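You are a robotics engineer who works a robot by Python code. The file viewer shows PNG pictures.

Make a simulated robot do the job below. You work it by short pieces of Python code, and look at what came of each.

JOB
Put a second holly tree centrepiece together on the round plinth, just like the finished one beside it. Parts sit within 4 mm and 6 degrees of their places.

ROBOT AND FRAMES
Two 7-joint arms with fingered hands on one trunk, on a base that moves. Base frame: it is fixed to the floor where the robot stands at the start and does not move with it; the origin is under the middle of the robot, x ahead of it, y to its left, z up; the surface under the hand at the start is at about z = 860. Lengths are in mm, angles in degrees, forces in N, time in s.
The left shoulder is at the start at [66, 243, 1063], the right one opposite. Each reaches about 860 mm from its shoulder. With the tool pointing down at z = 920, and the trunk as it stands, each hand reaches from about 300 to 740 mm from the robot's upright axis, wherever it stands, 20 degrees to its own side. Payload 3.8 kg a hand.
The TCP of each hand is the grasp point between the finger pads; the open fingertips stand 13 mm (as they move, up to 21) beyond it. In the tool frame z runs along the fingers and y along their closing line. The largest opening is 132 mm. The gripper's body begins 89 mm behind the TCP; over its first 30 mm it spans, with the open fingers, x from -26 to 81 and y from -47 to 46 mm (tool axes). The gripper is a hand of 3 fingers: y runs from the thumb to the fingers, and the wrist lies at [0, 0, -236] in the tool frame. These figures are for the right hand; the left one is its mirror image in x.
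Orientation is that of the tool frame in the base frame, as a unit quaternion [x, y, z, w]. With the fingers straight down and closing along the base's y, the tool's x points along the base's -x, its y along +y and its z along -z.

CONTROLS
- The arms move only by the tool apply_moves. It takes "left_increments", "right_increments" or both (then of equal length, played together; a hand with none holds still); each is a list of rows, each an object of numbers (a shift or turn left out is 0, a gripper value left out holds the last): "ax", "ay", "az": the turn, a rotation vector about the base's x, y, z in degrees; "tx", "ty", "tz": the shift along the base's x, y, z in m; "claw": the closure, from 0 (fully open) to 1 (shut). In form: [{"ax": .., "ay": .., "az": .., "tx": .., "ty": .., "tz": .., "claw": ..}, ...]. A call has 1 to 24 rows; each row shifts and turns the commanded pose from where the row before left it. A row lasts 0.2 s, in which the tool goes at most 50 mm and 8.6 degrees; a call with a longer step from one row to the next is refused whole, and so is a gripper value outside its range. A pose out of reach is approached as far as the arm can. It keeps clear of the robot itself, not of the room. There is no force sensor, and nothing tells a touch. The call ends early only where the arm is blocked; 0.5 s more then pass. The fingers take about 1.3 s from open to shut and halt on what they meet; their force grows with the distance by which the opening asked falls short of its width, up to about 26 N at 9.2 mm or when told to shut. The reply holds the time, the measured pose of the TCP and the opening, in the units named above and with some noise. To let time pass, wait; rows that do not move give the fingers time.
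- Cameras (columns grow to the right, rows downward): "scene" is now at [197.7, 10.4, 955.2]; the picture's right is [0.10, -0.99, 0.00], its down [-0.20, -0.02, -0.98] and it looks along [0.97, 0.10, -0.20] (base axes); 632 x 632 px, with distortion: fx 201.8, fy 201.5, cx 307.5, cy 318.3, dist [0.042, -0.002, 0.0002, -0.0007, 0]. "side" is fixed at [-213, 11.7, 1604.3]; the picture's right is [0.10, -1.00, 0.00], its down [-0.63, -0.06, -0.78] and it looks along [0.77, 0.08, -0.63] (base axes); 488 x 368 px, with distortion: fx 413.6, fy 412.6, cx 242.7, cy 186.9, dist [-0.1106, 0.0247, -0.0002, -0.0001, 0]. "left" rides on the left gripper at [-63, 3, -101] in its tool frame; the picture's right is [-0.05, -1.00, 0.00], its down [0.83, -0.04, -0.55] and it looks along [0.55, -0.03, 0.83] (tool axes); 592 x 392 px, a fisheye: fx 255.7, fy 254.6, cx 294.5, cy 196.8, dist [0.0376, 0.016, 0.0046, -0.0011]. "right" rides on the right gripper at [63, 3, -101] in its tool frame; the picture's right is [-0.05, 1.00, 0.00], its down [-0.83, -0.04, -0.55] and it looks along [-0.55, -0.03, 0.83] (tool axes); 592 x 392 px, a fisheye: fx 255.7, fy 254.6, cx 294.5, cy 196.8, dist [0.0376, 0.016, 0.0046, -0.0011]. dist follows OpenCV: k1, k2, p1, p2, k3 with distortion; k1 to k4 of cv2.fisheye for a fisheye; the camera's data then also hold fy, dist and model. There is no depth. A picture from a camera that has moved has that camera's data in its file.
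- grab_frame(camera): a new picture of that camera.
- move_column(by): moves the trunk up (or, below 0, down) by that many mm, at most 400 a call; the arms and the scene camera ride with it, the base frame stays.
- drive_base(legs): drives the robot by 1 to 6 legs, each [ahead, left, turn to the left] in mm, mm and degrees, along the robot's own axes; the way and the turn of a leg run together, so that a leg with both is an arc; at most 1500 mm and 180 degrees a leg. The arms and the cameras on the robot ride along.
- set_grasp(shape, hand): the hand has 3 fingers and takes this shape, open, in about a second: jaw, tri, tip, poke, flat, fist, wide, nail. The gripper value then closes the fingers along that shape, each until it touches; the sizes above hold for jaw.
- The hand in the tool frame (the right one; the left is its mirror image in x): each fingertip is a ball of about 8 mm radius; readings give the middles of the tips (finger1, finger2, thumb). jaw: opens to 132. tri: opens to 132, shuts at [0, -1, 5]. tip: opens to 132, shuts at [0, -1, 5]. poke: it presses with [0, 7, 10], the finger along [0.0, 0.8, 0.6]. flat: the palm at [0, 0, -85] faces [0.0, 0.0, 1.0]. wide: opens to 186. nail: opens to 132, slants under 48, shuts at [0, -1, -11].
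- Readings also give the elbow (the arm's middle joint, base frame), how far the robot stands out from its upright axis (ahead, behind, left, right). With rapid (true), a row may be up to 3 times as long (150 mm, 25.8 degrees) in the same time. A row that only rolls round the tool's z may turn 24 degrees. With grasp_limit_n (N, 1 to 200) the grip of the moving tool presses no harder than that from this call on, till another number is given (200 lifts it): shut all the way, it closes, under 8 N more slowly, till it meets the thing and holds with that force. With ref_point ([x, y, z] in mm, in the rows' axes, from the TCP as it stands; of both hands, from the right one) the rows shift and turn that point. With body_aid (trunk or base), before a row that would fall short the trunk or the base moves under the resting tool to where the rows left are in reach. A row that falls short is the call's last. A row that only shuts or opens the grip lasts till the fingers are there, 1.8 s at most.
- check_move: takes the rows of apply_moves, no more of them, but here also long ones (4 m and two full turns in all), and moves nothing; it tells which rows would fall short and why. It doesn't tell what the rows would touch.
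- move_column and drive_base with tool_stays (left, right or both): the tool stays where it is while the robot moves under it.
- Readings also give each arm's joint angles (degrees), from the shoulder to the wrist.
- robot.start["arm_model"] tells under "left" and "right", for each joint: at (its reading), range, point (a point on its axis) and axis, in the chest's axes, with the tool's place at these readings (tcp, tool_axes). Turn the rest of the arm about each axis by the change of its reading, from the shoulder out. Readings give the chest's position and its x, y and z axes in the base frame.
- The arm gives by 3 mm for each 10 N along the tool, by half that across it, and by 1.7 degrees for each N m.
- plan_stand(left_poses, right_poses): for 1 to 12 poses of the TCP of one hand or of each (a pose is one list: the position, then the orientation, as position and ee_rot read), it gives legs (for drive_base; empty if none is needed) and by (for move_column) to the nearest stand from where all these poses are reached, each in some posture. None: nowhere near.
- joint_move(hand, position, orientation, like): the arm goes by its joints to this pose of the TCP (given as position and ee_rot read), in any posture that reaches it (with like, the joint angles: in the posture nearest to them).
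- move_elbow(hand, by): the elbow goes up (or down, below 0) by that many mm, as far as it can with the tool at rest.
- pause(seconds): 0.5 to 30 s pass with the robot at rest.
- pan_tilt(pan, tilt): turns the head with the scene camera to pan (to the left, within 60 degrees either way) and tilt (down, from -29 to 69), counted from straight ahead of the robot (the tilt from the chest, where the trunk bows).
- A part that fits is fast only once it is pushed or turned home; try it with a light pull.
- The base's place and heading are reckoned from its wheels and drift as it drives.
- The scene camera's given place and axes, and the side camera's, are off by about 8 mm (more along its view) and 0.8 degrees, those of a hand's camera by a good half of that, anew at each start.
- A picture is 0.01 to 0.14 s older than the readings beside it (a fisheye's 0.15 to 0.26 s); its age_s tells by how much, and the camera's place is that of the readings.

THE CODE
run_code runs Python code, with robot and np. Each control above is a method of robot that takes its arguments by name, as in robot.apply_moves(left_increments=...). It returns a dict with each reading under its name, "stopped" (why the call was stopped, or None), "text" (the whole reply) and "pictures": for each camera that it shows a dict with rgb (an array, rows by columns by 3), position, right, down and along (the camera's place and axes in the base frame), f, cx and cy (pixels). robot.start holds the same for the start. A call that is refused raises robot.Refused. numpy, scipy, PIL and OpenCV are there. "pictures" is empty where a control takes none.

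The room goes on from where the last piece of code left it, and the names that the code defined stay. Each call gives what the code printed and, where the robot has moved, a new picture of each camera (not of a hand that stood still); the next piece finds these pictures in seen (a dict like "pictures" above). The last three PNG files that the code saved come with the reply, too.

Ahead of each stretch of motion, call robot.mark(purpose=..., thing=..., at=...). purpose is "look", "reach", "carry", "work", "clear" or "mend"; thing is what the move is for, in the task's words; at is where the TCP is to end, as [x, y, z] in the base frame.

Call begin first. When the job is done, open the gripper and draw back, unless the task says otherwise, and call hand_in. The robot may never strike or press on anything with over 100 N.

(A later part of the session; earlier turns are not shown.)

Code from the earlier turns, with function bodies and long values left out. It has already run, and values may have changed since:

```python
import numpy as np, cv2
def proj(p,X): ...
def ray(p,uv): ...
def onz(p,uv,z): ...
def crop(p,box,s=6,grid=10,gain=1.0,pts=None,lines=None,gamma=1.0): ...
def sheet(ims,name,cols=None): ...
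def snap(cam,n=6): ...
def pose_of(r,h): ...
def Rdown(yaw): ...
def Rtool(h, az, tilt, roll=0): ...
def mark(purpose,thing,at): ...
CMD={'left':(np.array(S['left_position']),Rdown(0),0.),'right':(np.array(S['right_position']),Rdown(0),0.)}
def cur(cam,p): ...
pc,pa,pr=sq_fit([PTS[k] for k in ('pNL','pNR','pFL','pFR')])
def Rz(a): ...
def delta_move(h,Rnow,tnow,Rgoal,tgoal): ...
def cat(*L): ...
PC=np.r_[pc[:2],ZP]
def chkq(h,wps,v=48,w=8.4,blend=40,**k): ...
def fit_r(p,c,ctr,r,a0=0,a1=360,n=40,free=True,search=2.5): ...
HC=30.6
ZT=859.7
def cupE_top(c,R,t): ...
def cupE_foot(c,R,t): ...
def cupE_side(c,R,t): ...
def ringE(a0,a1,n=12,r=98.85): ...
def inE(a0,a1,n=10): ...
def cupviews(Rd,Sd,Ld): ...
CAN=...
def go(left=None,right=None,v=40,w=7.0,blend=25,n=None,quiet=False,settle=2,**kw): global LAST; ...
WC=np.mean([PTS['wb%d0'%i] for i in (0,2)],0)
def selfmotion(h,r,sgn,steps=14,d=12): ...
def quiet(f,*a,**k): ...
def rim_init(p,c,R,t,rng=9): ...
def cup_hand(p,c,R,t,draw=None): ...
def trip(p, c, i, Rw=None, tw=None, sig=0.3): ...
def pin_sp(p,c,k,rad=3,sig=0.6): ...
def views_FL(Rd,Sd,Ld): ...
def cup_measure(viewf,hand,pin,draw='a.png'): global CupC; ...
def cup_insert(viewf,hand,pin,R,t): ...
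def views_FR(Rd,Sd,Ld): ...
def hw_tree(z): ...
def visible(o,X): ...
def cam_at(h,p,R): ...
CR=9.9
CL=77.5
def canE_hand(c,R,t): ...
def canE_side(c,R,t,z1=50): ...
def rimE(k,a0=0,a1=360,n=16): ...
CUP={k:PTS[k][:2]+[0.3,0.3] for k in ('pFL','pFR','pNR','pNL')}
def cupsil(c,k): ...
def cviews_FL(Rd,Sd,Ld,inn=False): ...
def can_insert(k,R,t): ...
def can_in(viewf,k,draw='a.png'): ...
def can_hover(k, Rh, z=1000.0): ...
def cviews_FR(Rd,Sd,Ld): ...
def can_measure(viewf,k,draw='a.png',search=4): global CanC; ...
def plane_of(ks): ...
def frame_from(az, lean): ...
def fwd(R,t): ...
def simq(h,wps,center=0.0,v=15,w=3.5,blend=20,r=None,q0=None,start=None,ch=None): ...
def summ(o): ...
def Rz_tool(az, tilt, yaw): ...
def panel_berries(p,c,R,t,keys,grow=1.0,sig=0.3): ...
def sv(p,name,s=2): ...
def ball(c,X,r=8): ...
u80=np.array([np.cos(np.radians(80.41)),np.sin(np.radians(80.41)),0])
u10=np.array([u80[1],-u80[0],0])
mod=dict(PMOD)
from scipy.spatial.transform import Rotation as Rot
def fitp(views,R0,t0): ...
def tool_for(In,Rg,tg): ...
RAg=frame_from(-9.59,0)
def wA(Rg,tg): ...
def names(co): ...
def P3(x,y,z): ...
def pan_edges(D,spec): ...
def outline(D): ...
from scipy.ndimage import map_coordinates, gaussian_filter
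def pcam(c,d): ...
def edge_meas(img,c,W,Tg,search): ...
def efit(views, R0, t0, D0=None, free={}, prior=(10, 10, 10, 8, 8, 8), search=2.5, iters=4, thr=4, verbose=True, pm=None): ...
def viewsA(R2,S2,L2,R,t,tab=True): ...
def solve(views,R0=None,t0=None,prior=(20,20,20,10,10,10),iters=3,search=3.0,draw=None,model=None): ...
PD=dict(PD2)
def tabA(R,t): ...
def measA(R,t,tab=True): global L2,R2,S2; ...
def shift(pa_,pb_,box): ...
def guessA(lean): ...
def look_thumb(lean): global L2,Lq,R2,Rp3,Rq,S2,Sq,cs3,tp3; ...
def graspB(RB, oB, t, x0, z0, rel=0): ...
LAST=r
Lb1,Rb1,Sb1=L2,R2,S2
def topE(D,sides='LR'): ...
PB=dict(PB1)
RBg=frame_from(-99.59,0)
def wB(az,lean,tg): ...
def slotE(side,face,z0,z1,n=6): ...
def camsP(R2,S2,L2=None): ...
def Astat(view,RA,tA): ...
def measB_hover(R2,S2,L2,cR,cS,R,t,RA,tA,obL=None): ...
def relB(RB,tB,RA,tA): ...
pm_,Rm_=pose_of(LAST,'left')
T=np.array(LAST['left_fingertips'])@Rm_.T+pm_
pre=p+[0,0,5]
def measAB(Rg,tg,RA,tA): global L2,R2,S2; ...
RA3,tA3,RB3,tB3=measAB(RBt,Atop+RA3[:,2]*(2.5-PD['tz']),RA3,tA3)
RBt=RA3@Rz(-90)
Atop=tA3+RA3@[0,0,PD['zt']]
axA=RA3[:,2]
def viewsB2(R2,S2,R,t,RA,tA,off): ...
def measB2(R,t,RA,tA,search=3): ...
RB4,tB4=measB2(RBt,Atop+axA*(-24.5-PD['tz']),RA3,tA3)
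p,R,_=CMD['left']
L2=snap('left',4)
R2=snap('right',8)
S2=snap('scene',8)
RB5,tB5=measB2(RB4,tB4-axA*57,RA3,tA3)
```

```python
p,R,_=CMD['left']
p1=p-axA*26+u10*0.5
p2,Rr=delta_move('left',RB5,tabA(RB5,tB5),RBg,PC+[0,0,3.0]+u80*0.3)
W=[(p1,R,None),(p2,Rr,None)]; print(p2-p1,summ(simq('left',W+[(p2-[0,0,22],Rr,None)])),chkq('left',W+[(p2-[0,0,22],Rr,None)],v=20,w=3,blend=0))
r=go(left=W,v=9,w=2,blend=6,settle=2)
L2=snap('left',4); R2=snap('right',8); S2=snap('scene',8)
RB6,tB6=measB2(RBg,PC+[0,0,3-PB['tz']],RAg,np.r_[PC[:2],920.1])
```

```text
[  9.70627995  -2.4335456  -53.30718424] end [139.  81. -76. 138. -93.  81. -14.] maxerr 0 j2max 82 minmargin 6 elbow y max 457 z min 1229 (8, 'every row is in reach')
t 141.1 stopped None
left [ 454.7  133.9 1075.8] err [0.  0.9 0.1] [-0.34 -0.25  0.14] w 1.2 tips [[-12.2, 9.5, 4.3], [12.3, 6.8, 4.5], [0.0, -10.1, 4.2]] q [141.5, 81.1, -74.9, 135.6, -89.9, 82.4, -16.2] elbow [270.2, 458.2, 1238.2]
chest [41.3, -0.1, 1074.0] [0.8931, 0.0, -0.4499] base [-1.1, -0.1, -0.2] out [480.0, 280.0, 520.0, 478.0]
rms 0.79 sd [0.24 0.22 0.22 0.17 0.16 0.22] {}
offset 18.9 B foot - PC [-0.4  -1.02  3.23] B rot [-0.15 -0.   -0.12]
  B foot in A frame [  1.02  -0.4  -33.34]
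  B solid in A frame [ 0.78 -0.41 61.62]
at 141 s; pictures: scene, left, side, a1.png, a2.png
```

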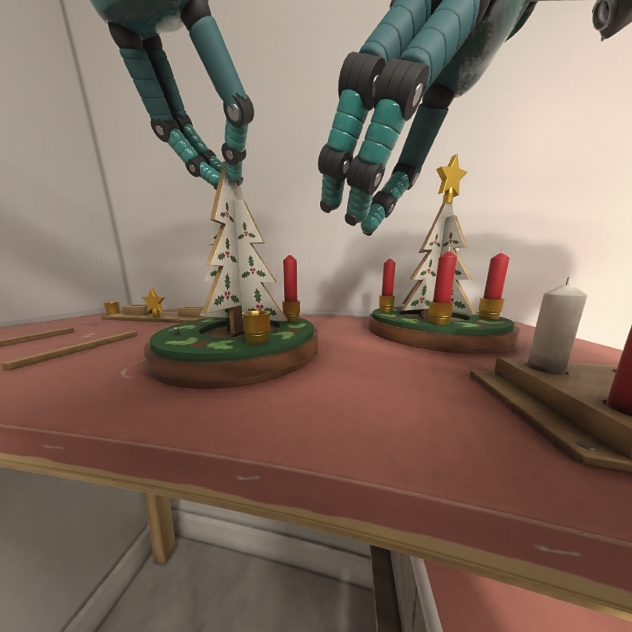

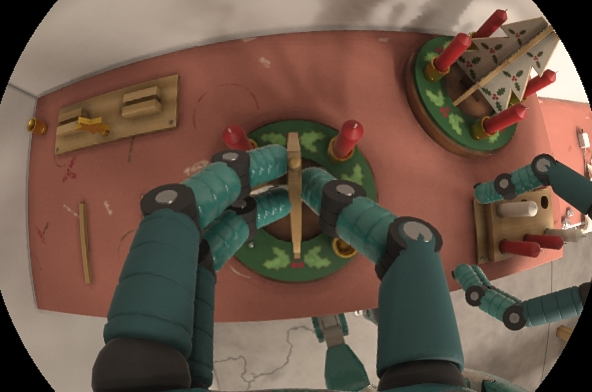

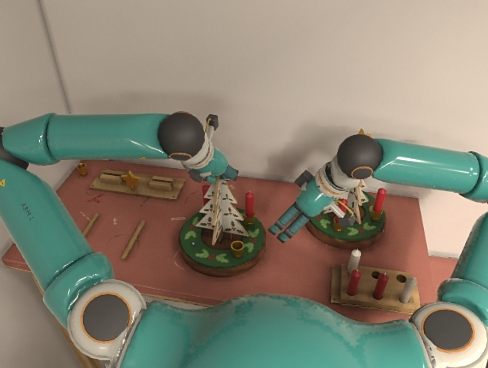

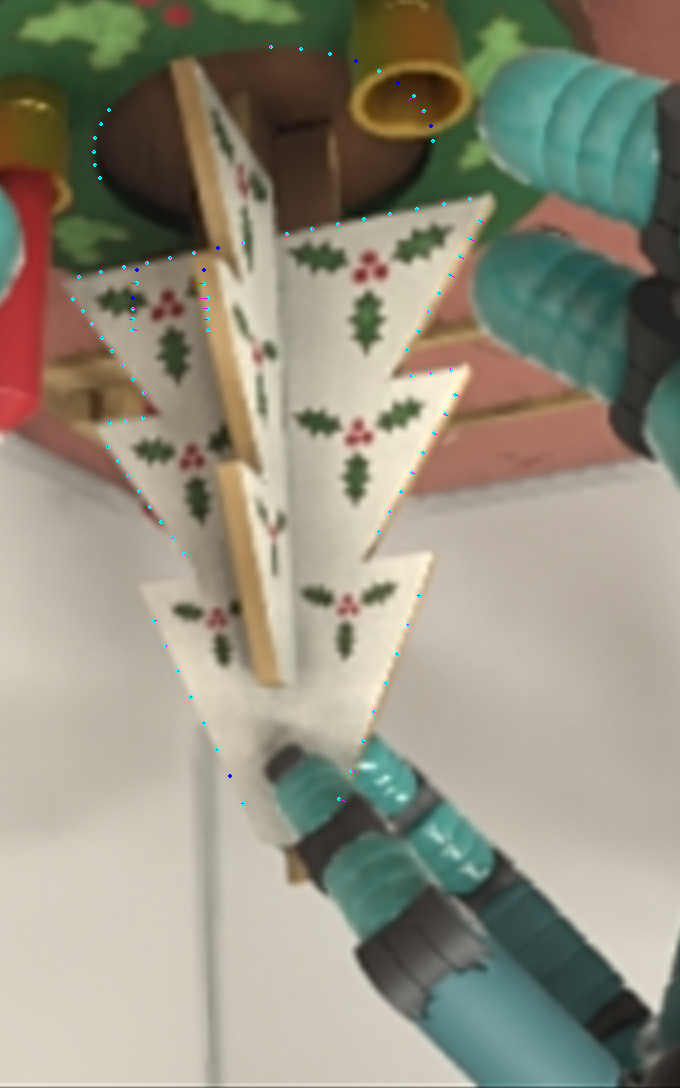

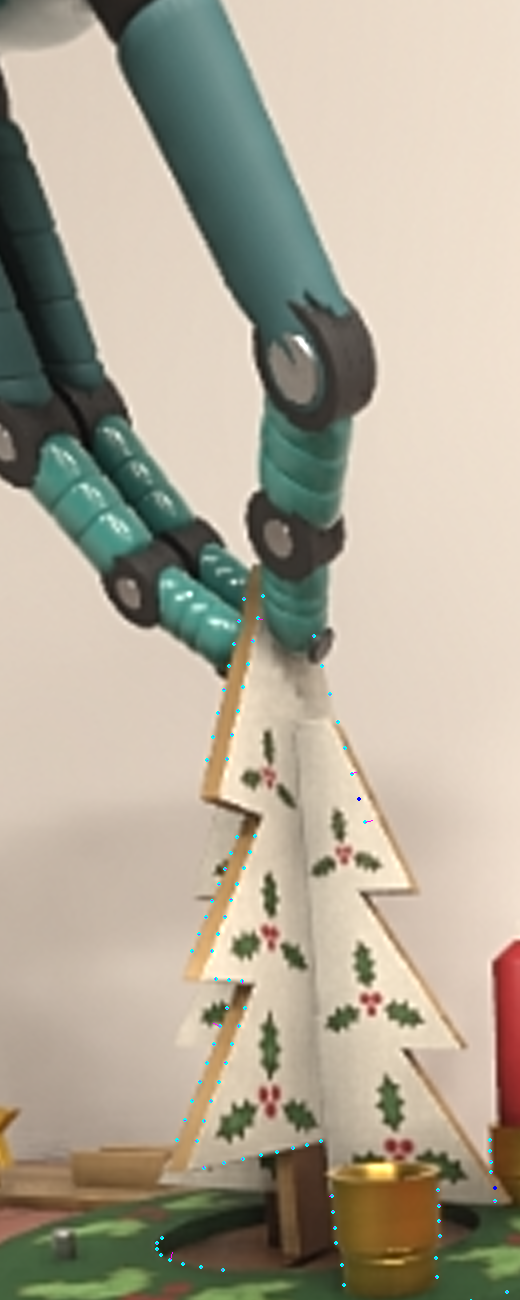

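```python
p,R,_=CMD['left']
Rr=Rot.from_rotvec(np.radians(0.4)*u10).as_matrix()@R
r=go(left=[(p+u10*0.3+[0,0,-1.5],Rr,None),(p+u10*0.3+[0,0,-9],Rr,None)],n=4,blend=0,settle=2)
L2=snap('left',4); R2=snap('right',8); S2=snap('scene',8)
RB6,tB6=measB2(RBg,PC+[0,0,-5-PB['tz']],RAg,np.r_[PC[:2],920.1])
```

```text
t 142.4 stopped None
left [ 453.6  132.6 1067. ] err [-1.4 -0.3  0.3] [-0.18 -0.14  0.33] w 1.2 tips [[-12.2, 9.5, 4.3], [12.3, 6.8, 4.5], [0.0, -10.1, 4.2]] q [140.5, 80.7, -75.4, 136.4, -91.3, 82.2, -15.4] elbow [269.8, 456.0, 1235.6]
chest [41.3, -0.1, 1074.0] [0.8931, 0.0, -0.4498] base [-1.1, -0.1, -0.2] out [481.0, 280.0, 519.0, 478.0]
rms 0.83 sd [0.25 0.24 0.22 0.19 0.17 0.22] {}
offset 9.5 B foot - PC [-0.09 -0.4  -6.18] B rot [ 0.33 -0.01 -0.43]
  B foot in A frame [  0.4   -0.09 -42.75]
  B solid in A frame [ 0.94 -0.11 52.21]
at 142 s; pictures: scene, left, side, a1.png, a2.png
```

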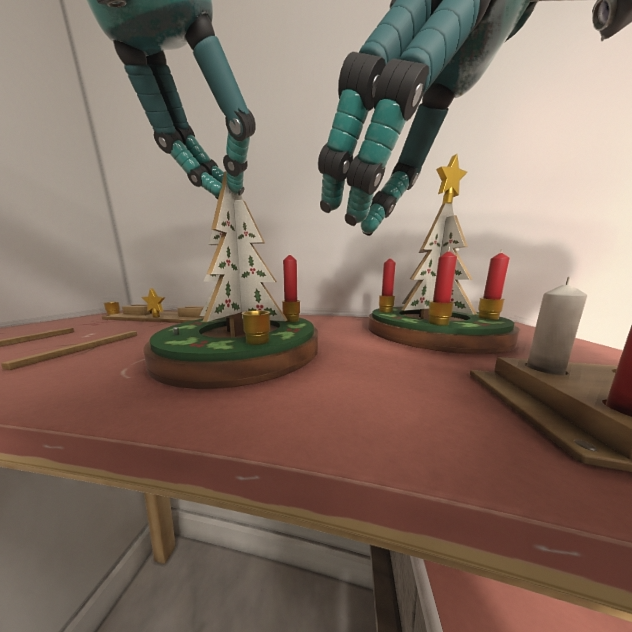

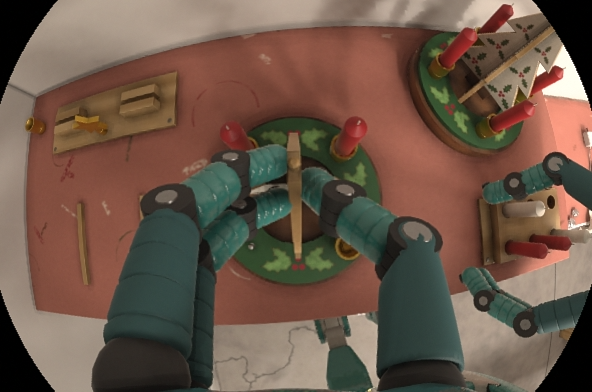

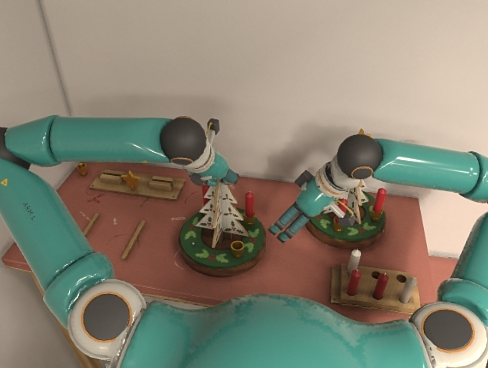

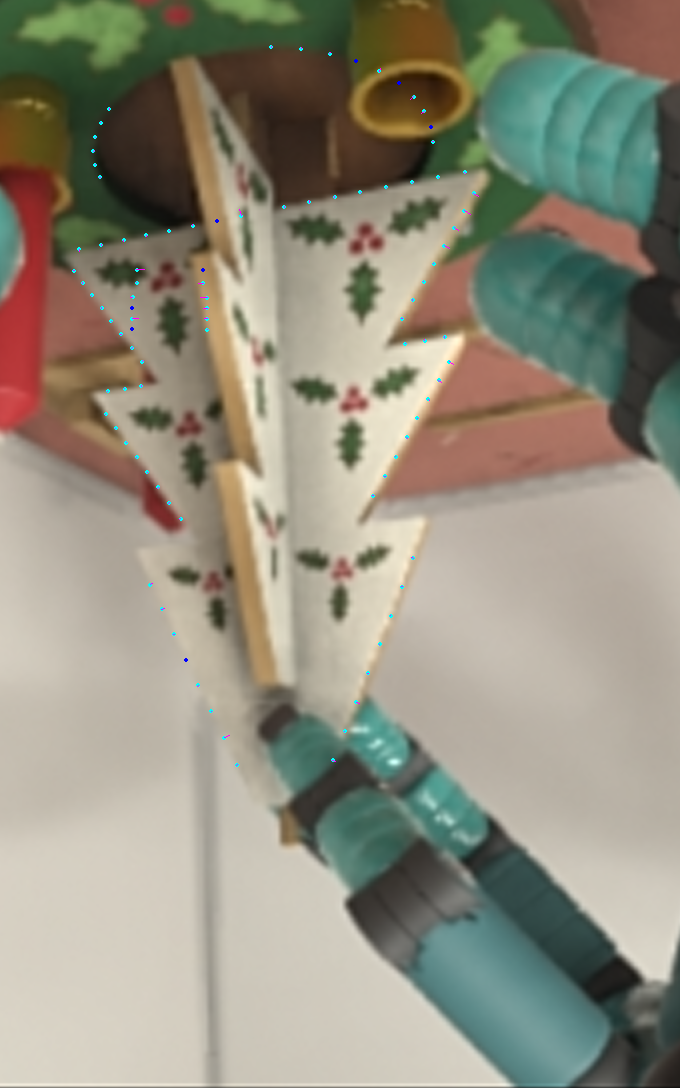

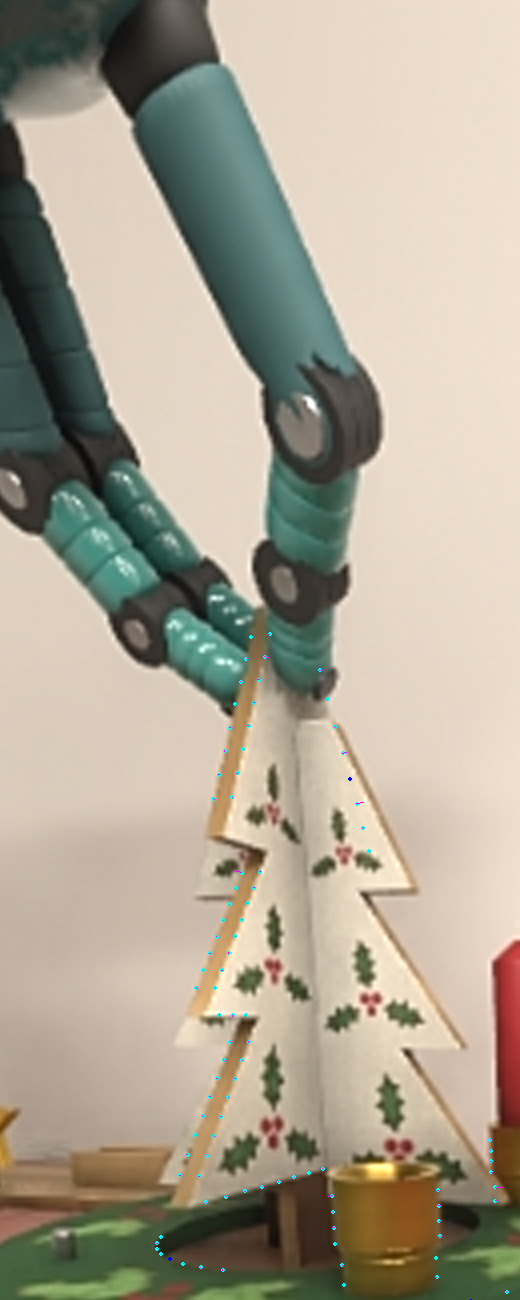

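```python
p,R,_=CMD['left']
mark('work','tree panel with the slot from the bottom',p-[0,0,13])
r=go(left=[(p+[0,0,-13],R,None)],n=4,settle=2)
L2=snap('left',4); R2=snap('right',8); S2=snap('scene',8)
RB6,tB6=measB2(RBg,PC+[0,0,-15-PB['tz']],RAg,np.r_[PC[:2],920.1])
crop(R2,(270,265,350,345),s=9,grid=0).save('a3.png')
```

```text
t 143.7 stopped None
left [ 452.8  132.7 1060.8] err [-2.2 -0.2  7.1] [-0.49 -0.83  0.23] w 1.5 tips [[-12.2, 9.5, 4.3], [10.9, 8.4, 5.2], [0.3, -8.7, 4.2]] q [139.4, 80.8, -75.5, 137.7, -93.1, 81.5, -14.2] elbow [272.4, 455.9, 1228.8]
chest [40.7, 0.7, 1074.3] [0.8935, 0.0001, -0.4491] base [-1.1, -0.1, -0.2] out [481.0, 280.0, 521.0, 479.0]
rms 0.80 sd [0.26 0.25 0.24 0.19 0.19 0.23] {}
offset 3.5 B foot - PC [ -0.03  -0.43 -12.19] B rot [ 0.65 -0.22 -0.04]
  B foot in A frame [  0.43  -0.03 -48.76]
  B solid in A frame [ 1.52 -0.4  46.19]
at 144 s; pictures: scene, left, side, a1.png, a2.png, a3.png
```

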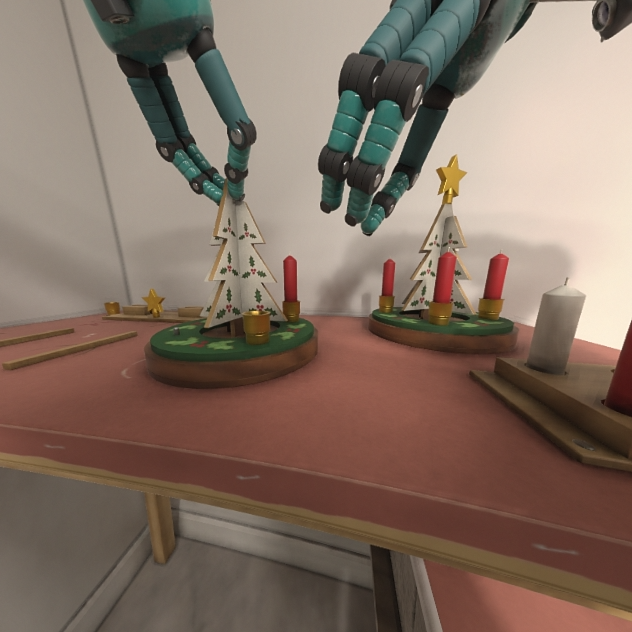

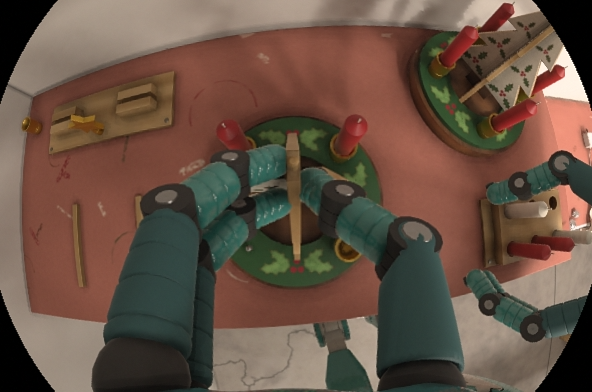

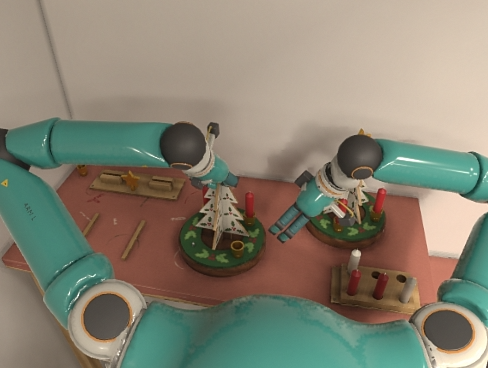

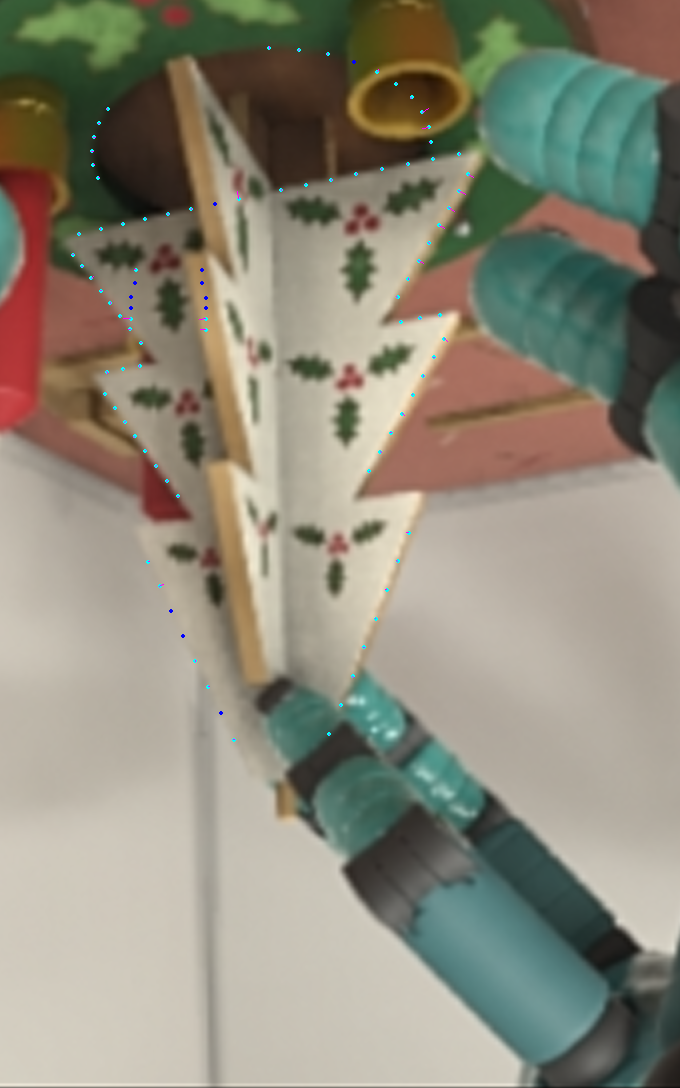

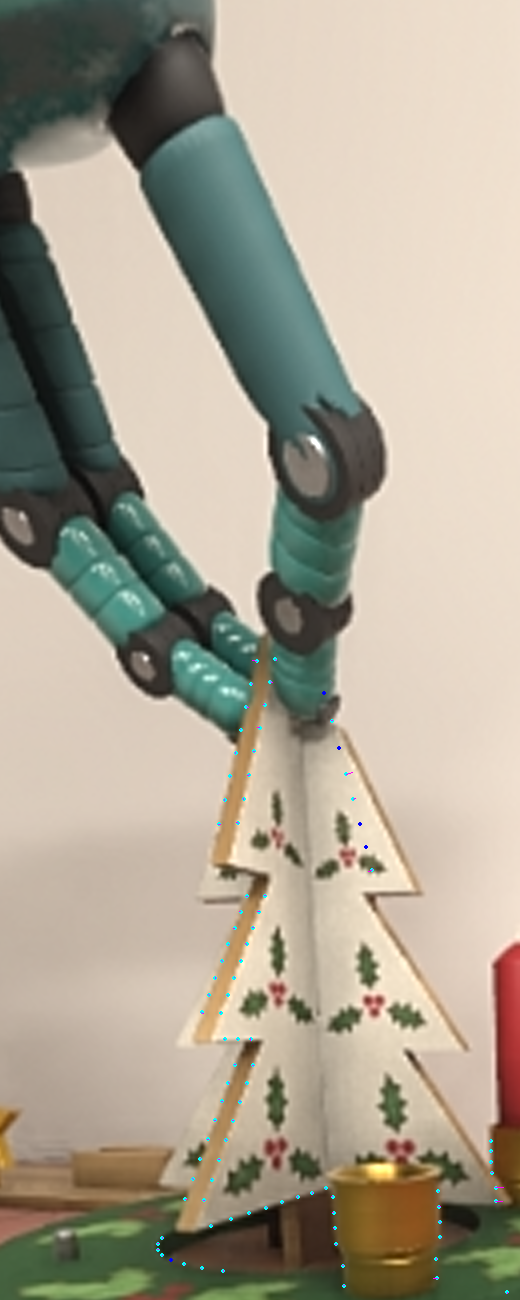

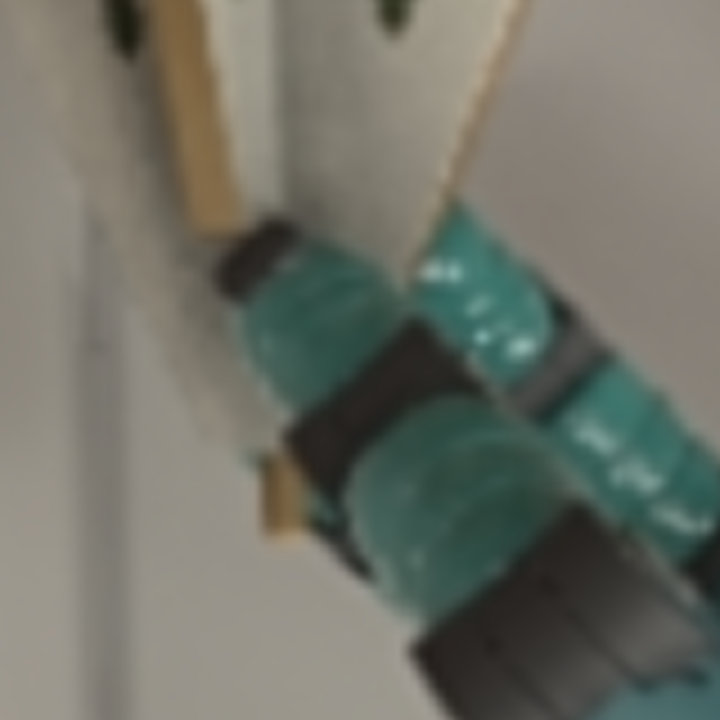

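```python
p,R,_=CMD['left']
mark('clear','tree panel with the slot from the bottom',p+[0,0,14])
r=go(left=[(p+[0,0,6.5],R,None)],n=1,settle=0,quiet=True)
r=go(left=[(p+[0,0,7.5],R,0.88)],n=1,settle=1,quiet=True)
r=go(left=[(p+[0,0,13.5],R,0.86)],n=1,settle=2)
L2=snap('left',4); R2=snap('right',8); S2=snap('scene',8)
RB6,tB6=measB2(RBg,PC+[0,0,-14-PB['tz']],RAg,np.r_[PC[:2],920.1])
```

```text
t 146.4 stopped None
left [ 454.   132.5 1068.2] err [-1.  -0.4  1. ] [-0.06  0.21  0.12] w 16.3 tips [[-12.7, 17.0, 6.2], [12.2, 16.9, 5.3], [0.4, -18.1, 4.6]] q [140.2, 80.6, -74.8, 136.2, -90.9, 82.6, -15.7] elbow [273.7, 454.8, 1233.0]
chest [41.3, 0.3, 1074.2] [0.8931, 0.0, -0.4498] base [-1.1, -0.1, -0.2] out [483.0, 280.0, 519.0, 478.0]
rms 0.79 sd [0.24 0.24 0.22 0.18 0.17 0.23] {}
offset 0.4 B foot - PC [ -0.69  -0.98 -15.31] B rot [-0.3   0.16 -0.13]
  B foot in A frame [  0.98  -0.69 -51.88]
  B solid in A frame [ 0.48 -0.43 43.07]
at 146 s; pictures: scene, left, side, a1.png, a2.png
```

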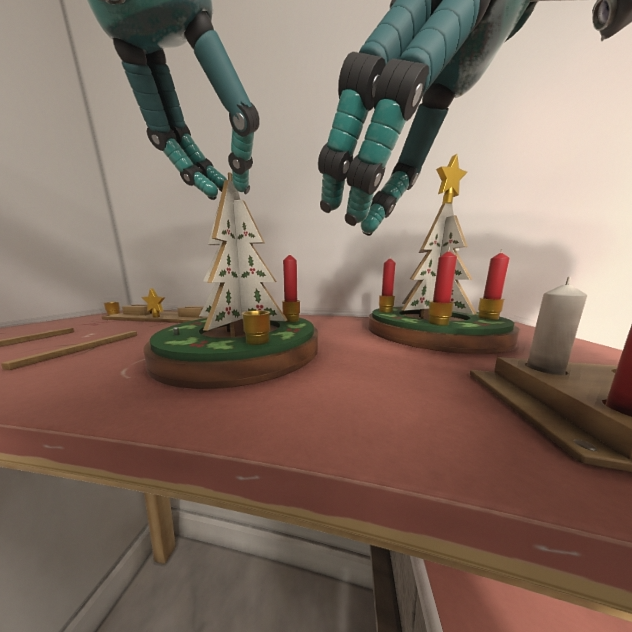

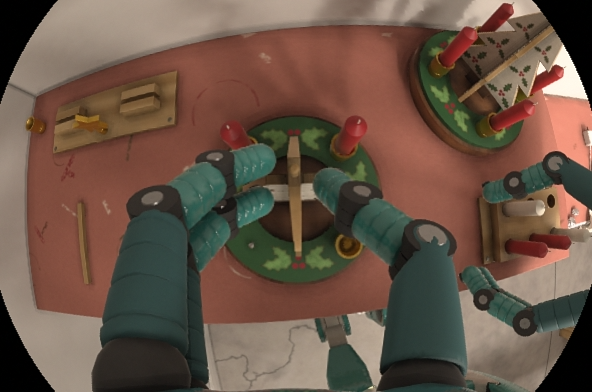

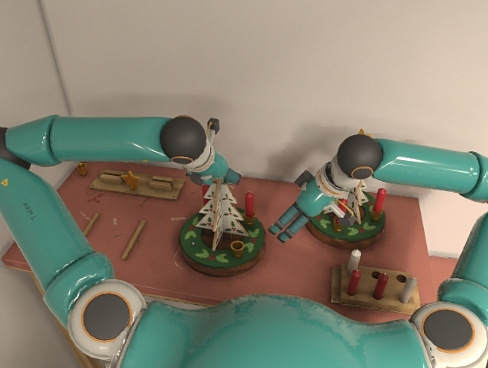

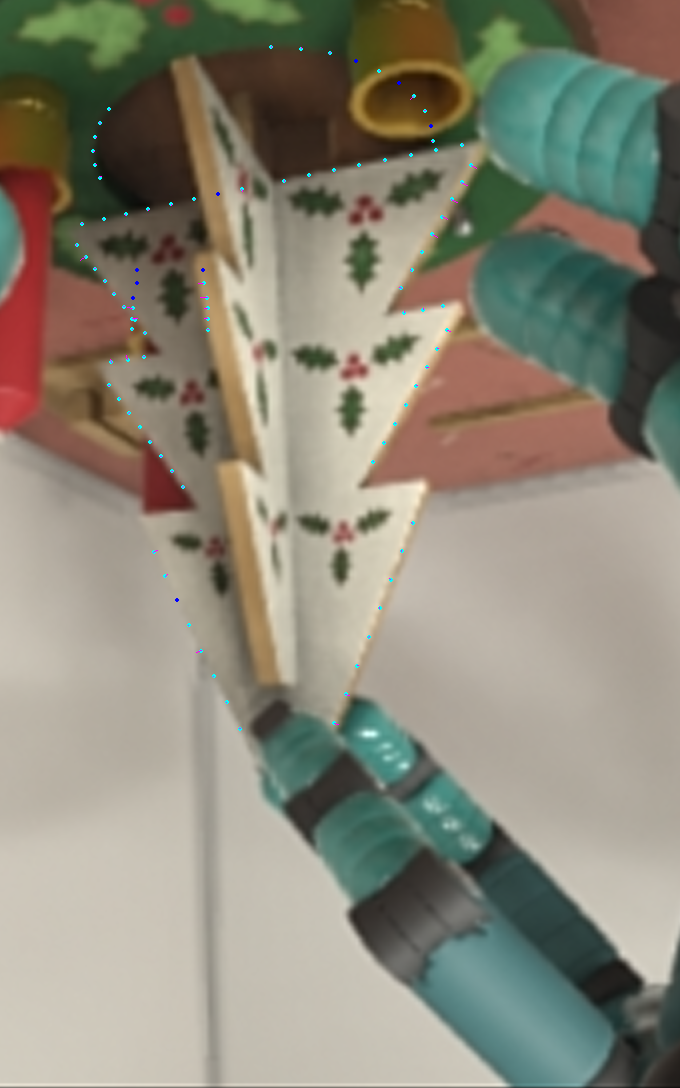

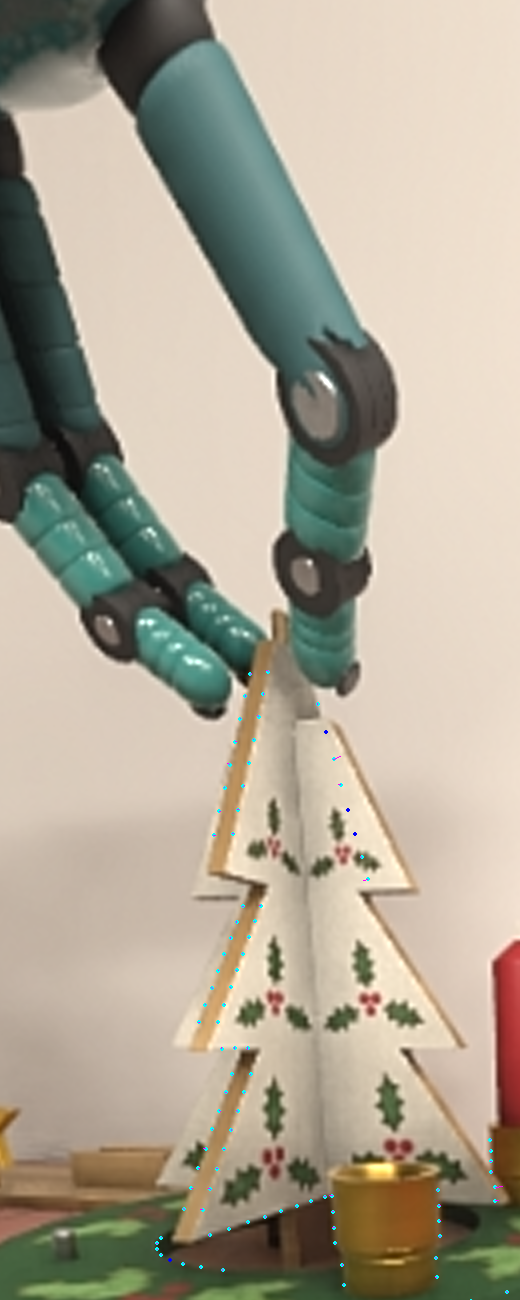

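```python
print(CAN,CUP,HC,CR,CL)
cLb=cur('left',Lb1); cSb=cur('scene',Sb1)
c4=onz(cLb,(309.3,101),ZT+HC); print(c4)
print(LAST['right_joint angles'])
```

```text
{'FL': array([ 383.4, -166.4]), 'FM': array([ 378.1, -221.8]), 'FR': array([ 373. , -276.9]), 'NL': array([ 328.6, -161.2]), 'NM': array([ 323.1, -216.3]), 'NR': array([ 319.3, -272.2])} {'pFL': array([521.64279725, 175.15691743]), 'pFR': array([503.99394326,  70.7930996 ]), 'pNR': array([399.65121438,  88.41942211]), 'pNL': array([417.28383315, 192.76753093])} 30.6 9.9 77.5
[[694.19231637 581.1407099  890.3       ]]
[115.9, 64.2, -53.5, 131.3, 97.6, -76.2, -56.4]
at 146 s; pictures: none, as the robot has not moved
```

```python
c4=np.r_[c4[0][:2],ZT]
p0,R0c,_=CMD['left']
TIL=25
R4=Rtool('left',50,TIL); R4p=Rtool('left',-50,TIL)
def cupgrip(c,R,h=20.5): return c+[0,0,h]-R[:,2]*5.0
g4=cupgrip(c4,R4); pre4=g4-R4[:,2]*55
place4=cupgrip(np.r_[CUP['pNL'],WC[2]],R4p)
print(g4,place4)
WL1=[(p0-R0c[:,2]*36,R0c,0.75),(np.array([500,300,1075.]),Rtool('left',12,33),0.62),(pre4,R4,0.58)]
WL2=[(g4,R4,None)]
WL3=[(g4+[-6,-8,45],R4,None),(np.array([540,490,950.]),Rtool('left',15,TIL),None),(place4+[-10,60,45],Rtool('left',-42,TIL),None),(place4+[0,0,20],R4p,None),(place4,R4p,None)]
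for W in (WL1,WL1+WL2,WL1+WL2+WL3): o=simq('left',W); print(summ(o))
for q in o[::4]: print(q[0].round(0),q[1].round(0),round(q[2],1),q[3].round(0),round(q[4]))
print(chkq('left',WL1+WL2))
pr,Rr0,_=CMD['right']
for k1,k2 in (('NM','NL'),('NL','NM')):
    Ra=Rdown(40); Rb=Rdown(-55)
    g1=np.r_[CAN[k1],935]-1.6*Ra[:,1]; g2=np.r_[CAN[k2],935]-1.6*Rb[:,1]
    W1=[(g1+[0,0,55],Ra,0.7),(g1,Ra,None)]
    W2=[(g1+[0,0,104],Ra,None),(np.r_[CUP['pNR'],1005]+[-10,-30,10],Ra,None),(np.r_[CUP['pNR'],972],Ra,None)]
    W3=[(np.r_[CUP['pNR'],1030],Ra,None),(g2+[0,0,55],Rb,None),(g2,Rb,None)]
    W4=[(g2+[0,0,104],Rb,None),(np.array([345,90,1035.]),Rb,None),(np.r_[CUP['pNL'],1005],Rb,None),(np.r_[CUP['pNL'],972],Rb,None)]
    print(k1,k2)
    for W in (W1,W1+W2,W1+W2+W3,W1+W2+W3+W4): print('  ',summ(simq('right',W)))
    print(chkq('right',W1))
```

```text
[692.83404746 579.52198805 884.73153894] [415.92556424 194.38625278 916.56261412]
end [116.  75. -91.  50. -94.  74. -37.] maxerr 0 j2max 98 minmargin 8 elbow y max 515 z min 1143
end [110.  70. -90.  39. -91.  68. -43.] maxerr 0 j2max 98 minmargin 8 elbow y max 515 z min 1113
end [120. 100. -86. 140. -84.  57. -73.] maxerr 0 j2max 115 minmargin 4 elbow y max 545 z min 1118
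[ 452.  134. 1071.] [141.  81. -74. 136. -90.  83. -16.] 0.0 [ 272.  456. 1234.] 8
[ 442.  160. 1093.] [143.  85. -73. 136. -85.  86. -17.] 0.0 [ 251.  470. 1236.] 8
[ 465.  214. 1086.] [141.  91. -75. 132. -87.  88. -19.] 0.0 [ 230.  492. 1221.] 12
[ 487.  268. 1079.] [138.  95. -77. 128. -89.  89. -20.] 0.0 [ 213.  506. 1209.] 16
[ 513.  319. 1065.] [135.  97. -80. 122. -92.  88. -22.] 0.0 [ 205.  513. 1200.] 22
[ 543.  364. 1041.] [131.  98. -83. 115. -95.  85. -23.] 0.0 [ 208.  515. 1191.] 29
[ 574.  408. 1017.] [127.  96. -86. 105. -98.  82. -24.] 0.0 [ 217.  513. 1185.] 33
[604. 453. 993.] [124.  93. -88.  94. -98.  79. -26.] 0.0 [ 235.  507. 1178.] 36
[634. 498. 969.] [121.  88. -90.  80. -98.  77. -28.] 0.0 [ 261.  495. 1168.] 38
[665. 543. 945.] [117.  80. -91.  61. -95.  74. -33.] 0.0 [ 296.  472. 1153.] 41
[687. 573. 904.] [112.  72. -91.  44. -92.  70. -40.] 0.0 [ 328.  448. 1125.] 42
[687. 573. 921.] [114.  72. -90.  44. -92.  72. -41.] 0.0 [ 328.  446. 1132.] 42
[642. 547. 936.] [116.  87. -90.  70. -94.  71. -39.] 0.0 [ 267.  495. 1154.] 44
[591. 518. 943.] [116.  98. -89.  89. -93.  69. -44.] 0.0 [ 208.  524. 1163.] 46
[541. 488. 950.] [117. 108. -88. 103. -90.  68. -51.] 0.0 [ 156.  539. 1168.] 39
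[511. 438. 953.] [118. 112. -87. 114. -87.  66. -58.] 0.0 [ 132.  543. 1170.] 30
[481. 387. 955.] [119. 115. -86. 122. -84.  65. -64.] 0.0 [ 119.  545. 1170.] 22
[452. 335. 958.] [121. 115. -85. 130. -80.  65. -70.] 0.0 [ 115.  545. 1171.] 14
[423. 284. 960.] [123. 114. -84. 136. -77.  64. -75.] 0.0 [ 121.  544. 1172.] 8
[410. 232. 952.] [123. 108. -83. 139. -77.  62. -76.] 0.0 [ 155.  537. 1175.] 5
[416. 195. 922.] [120. 100. -85. 140. -83.  57. -73.] 0.0 [ 198.  525. 1172.] 4
(15, 'every row is in reach')
NM NL
   end [108.  90. -58. 143. 112. -91. -50.] maxerr 0 j2max 90 minmargin 1 elbow y max -411 z min 1150
   end [130.  29. -71.  95. 106. -95. -35.] maxerr 0 j2max 90 minmargin 2 elbow y max -209 z min 1150
   end [127.  79. -77. 141. 111. -84.  54.] maxerr 0 j2max 90 minmargin 2 elbow y max -206 z min 1150
   end [142.  12. -83.  66. 114. -89.  49.] maxerr 0 j2max 90 minmargin 2 elbow y max -100 z min 1150
(8, 'every row is in reach')
NL NM
   end [114.  76. -62. 140. 110. -92. -39.] maxerr 0 j2max 77 minmargin 4 elbow y max -410 z min 1151
   end [131.  30. -71.  95. 106. -94. -35.] maxerr 0 j2max 77 minmargin 4 elbow y max -209 z min 1151
   end [124.  92. -77. 144. 112. -86.  44.] maxerr 0 j2max 93 minmargin 0 elbow y max -206 z min 1151
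   end [142.  12. -83.  66. 114. -89.  49.] maxerr 0 j2max 93 minmargin 1 elbow y max -100 z min 1151
(8, 'every row is in reach')
at 146 s; pictures: scene, side
```

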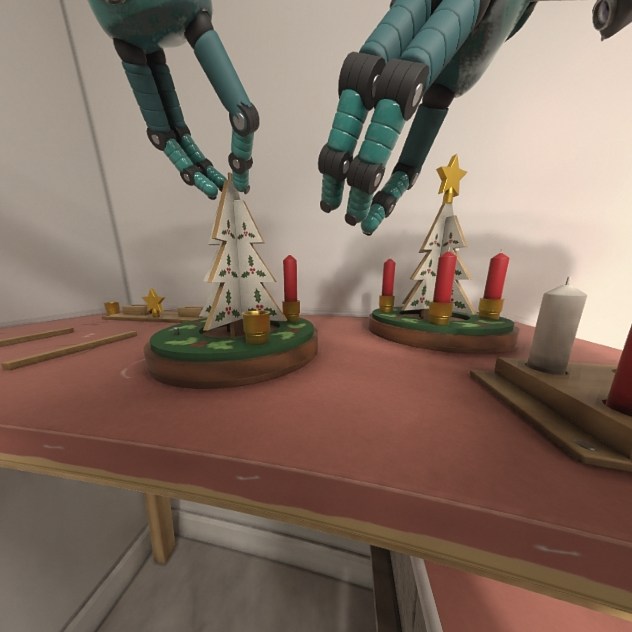

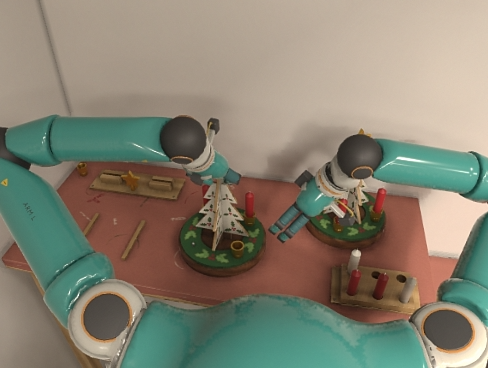

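```python
print('table edge near cup',onz(cLb,[(250,84),(300,86),(330,87.5),(362,90),(364,130),(363,180)],ZT).round(0))
for TIL in (22,25):
  R4=Rtool('left',55,TIL); g4=cupgrip(c4,R4); pre4=g4-R4[:,2]*55
  WL1=[(p0-R0c[:,2]*36,R0c,0.75),(np.array([540,270,1075.]),Rtool('left',25,30),0.62),(pre4,R4,0.6)]
  WL2=[(g4,R4,None)]
  print(TIL,summ(simq('left',WL1+WL2)))
  for azp in (-50,-40,-30,-20):
    R4p=Rtool('left',azp,TIL); place4=cupgrip(np.r_[CUP['pNL'],WC[2]],R4p)
    WL3=[(g4+[-4,-8,50],R4,None),(np.array([640,430,990.]),Rtool('left',50,TIL),None),(np.array([500,285,980.]),Rtool('left',15,TIL),None),(place4+[0,25,45],Rtool('left',azp+12,TIL),None),(place4+[0,0,20],R4p,None),(place4,R4p,None)]
    o=simq('left',WL1+WL2+WL3); print('  ',azp,summ(o),o[-1][3].round(0))
```

```text
table edge near cup [[608. 630. 860.]
 [684. 621. 860.]
 [729. 617. 860.]
 [779. 613. 860.]
 [775. 547. 860.]
 [767. 473. 860.]]
22 end [110.  63. -89.  25. -89.  72. -46.] maxerr 0 j2max 87 minmargin 8 elbow y max 486 z min 1103
   -50 end [122.  97. -87. 138. -83.  60. -72.] maxerr 0 j2max 102 minmargin 6 elbow y max 526 z min 1110 [ 212.  519. 1174.]
   -40 end [123.  96. -86. 141. -88.  62. -57.] maxerr 0 j2max 100 minmargin 3 elbow y max 522 z min 1110 [ 217.  517. 1175.]
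   -30 end [123.  95. -86. 143. -92.  65. -42.] maxerr 0 j2max 98 minmargin 1 elbow y max 517 z min 1110 [ 226.  512. 1177.]
   -20 end [124.  92. -86. 144. -95.  69. -28.] maxerr 0 j2max 95 minmargin 0 elbow y max 509 z min 1110 [ 239.  504. 1179.]
25 end [110.  67. -91.  36. -92.  70. -38.] maxerr 0 j2max 87 minmargin 8 elbow y max 487 z min 1110
   -50 end [122. 100. -88. 140. -84.  56. -73.] maxerr 0 j2max 104 minmargin 4 elbow y max 531 z min 1116 [ 199.  525. 1173.]
   -40 end [122.  99. -88. 142. -90.  59. -56.] maxerr 0 j2max 102 minmargin 2 elbow y max 527 z min 1116 [ 205.  522. 1174.]
   -30 end [ 92.  93. -51. 144. -95.  71. -42.] maxerr 0 j2max 100 minmargin 0 elbow y max 524 z min 1116 [ 225.  524. 1130.]
   -20 end [  66.   63.  -12.  144. -105.  109.  -34.] maxerr 0 j2max 96 minmargin 0 elbow y max 517 z min 971 [279. 477. 971.]
at 146 s; pictures: none, as the robot has not moved
```

```python
cL=cur('left',L2); cS=cur('scene',S2); cR=cur('right',R2)
def vline(x,y): return np.c_[np.full(14,x),np.full(14,y),np.linspace(860,1250,14)]
P=np.vstack([vline(779,613),vline(790,635)])
sheet([crop(Lb1,(320,0,440,120),s=6,grid=0,gain=1.6,pts=proj(cLb,P)),crop(L2,(0,20,120,140),s=6,grid=0,gain=1.5,pts=proj(cL,P)),crop(S2,(40,100,160,320),s=3,grid=0,gain=1.2,pts=proj(cS,P)),crop(Rb1,(230,220,350,390),s=4,grid=0,gain=1.3,pts=proj(cur('right',Rb1),P))],'b.png',2)
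```

```text
at 146 s; pictures: b.png
```

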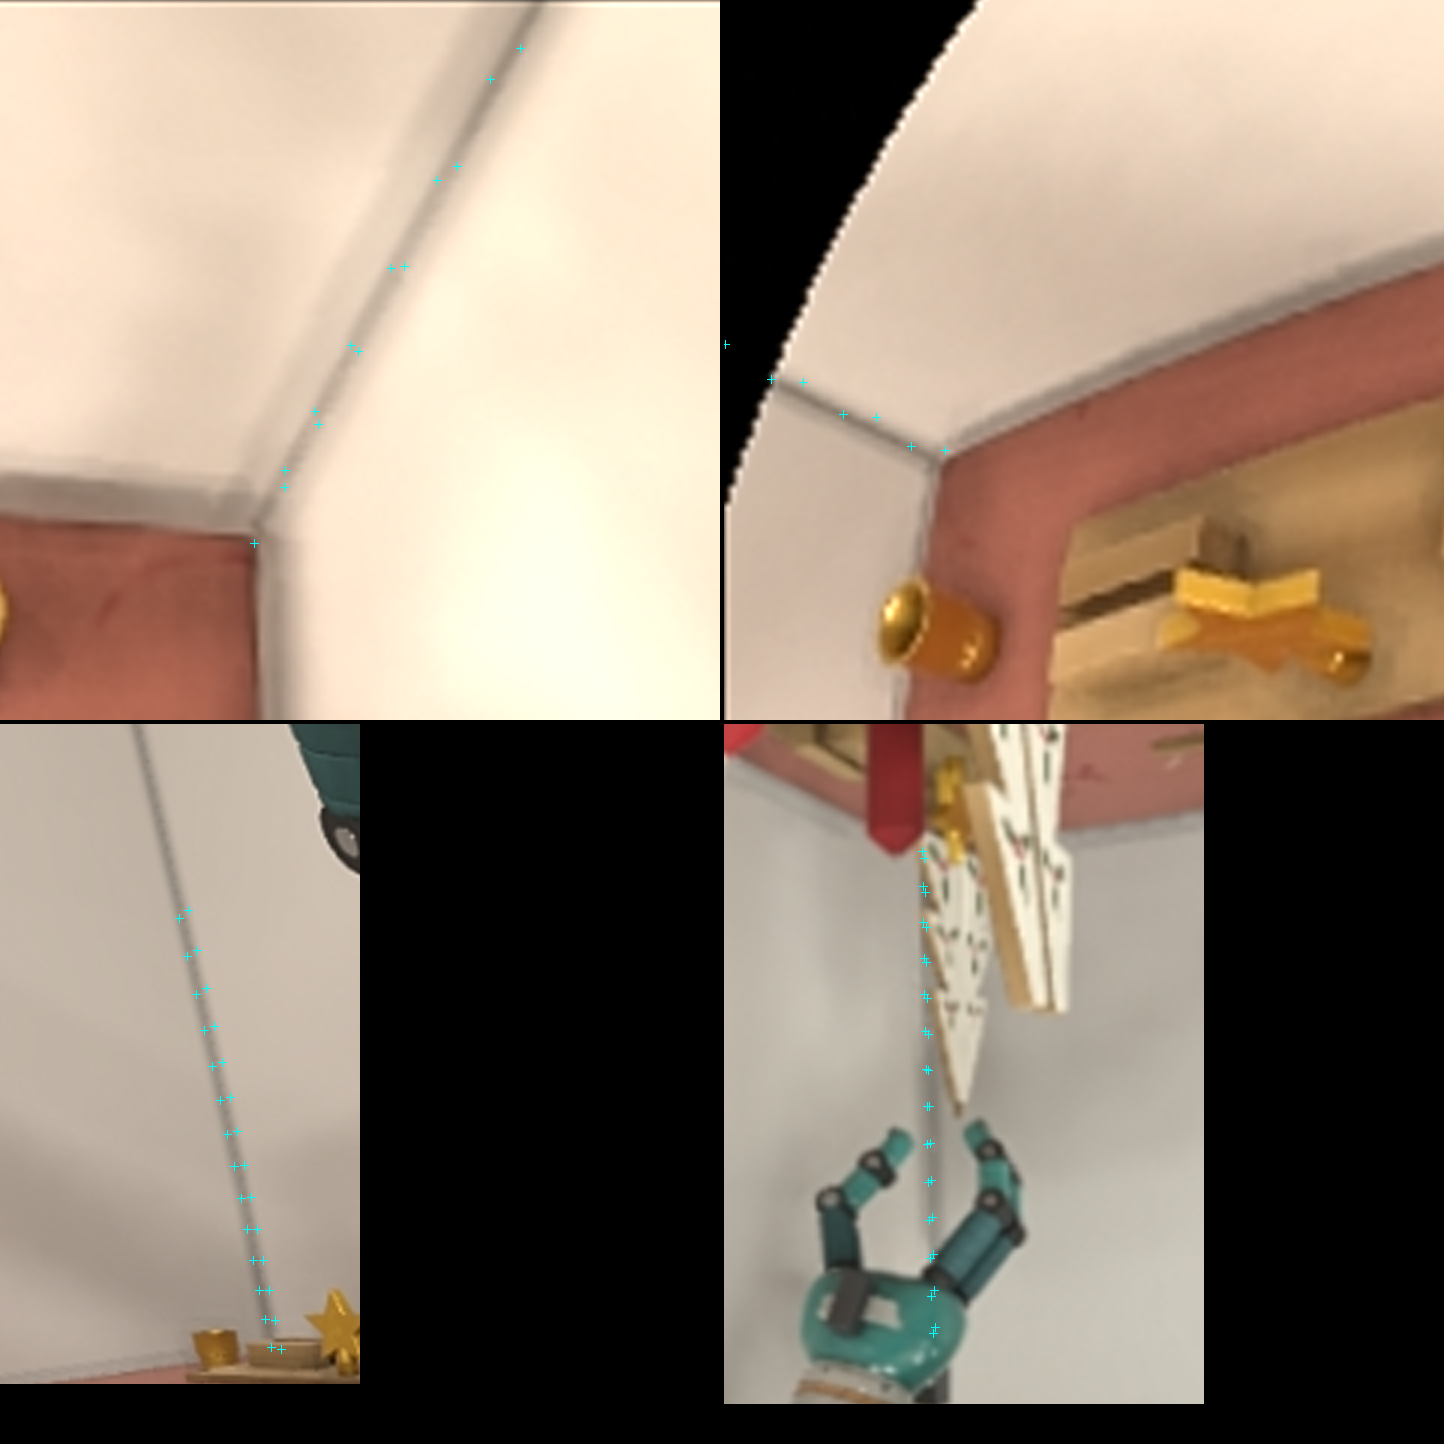

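```python
Dside=snap('side',6); cD=cur('side',Dside)
def corner_bearing(p,c,zs,w=7):
    im=p['rgb'].mean(2); out=[]
    for z in zs:
        X=np.array([785,624,z]); uv=proj(c,X)[0]; t=proj(c,X+[0,0,5])[0]-uv; t/=np.linalg.norm(t); n=np.array([-t[1],t[0]])
        s=np.arange(-w,w,0.1); P=uv+s[:,None,None]*n+np.arange(-2,3)[None,:,None]*t
        v=map_coordinates(im,[P[...,1],P[...,0]],order=3).mean(1); v-=np.polyval(np.polyfit(s,v,1),s)
        d=ray(c,uv+s[np.argmin(v)]*n); d=np.array(d).ravel()[-3:]
        out.append(np.degrees(np.arctan2(d[1],d[0])))
    return np.array(out)
A_=[];b_=[]
for nm,p,c,zs in (('Lb1',Lb1,cLb,range(890,1010,20)),('L2',L2,cL,range(875,910,8)),('S',S2,cS,range(950,1300,50)),('R',Rb1,cur('right',Rb1),range(1000,1130,25)),('side',Dside,cD,range(1000,1300,50))):
    a=corner_bearing(p,c,zs); m=np.radians(np.median(a)); n=np.array([-np.sin(m),np.cos(m)])
    print(nm,c['position'].round(0),a.round(2),'offset of (785,624):',(n@(np.array([785,624])-c['position'][:2])).round(1)); A_.append(n); b_.append(n@c['position'][:2])
print(np.linalg.lstsq(np.array(A_),np.array(b_),rcond=None)[:2])
```

```text
Lb1 [ 669.  433. 1214.] [58.98 58.94 58.93 58.88 58.9  58.92] offset of (785,624): -0.8
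L2 [ 440.  133. 1186.] [55.15 55.15 55.17 55.15 55.16] offset of (785,624): -2.7
S [199.  15. 959.] [46.34 46.28 46.26 46.3  46.3  46.29 46.29] offset of (785,624): -2.4
R [ 347. -100. 1072.] [59.29 59.6  58.99 59.01 57.43 58.94] offset of (785,624): -2.7
side [-215.   15. 1606.] [31.47 31.44 31.43 31.45 31.44 31.44] offset of (785,624): -2.0
(array([783.71516425, 625.83027416]), array([2.43533557]))
at 146 s; pictures: none, as the robot has not moved
```

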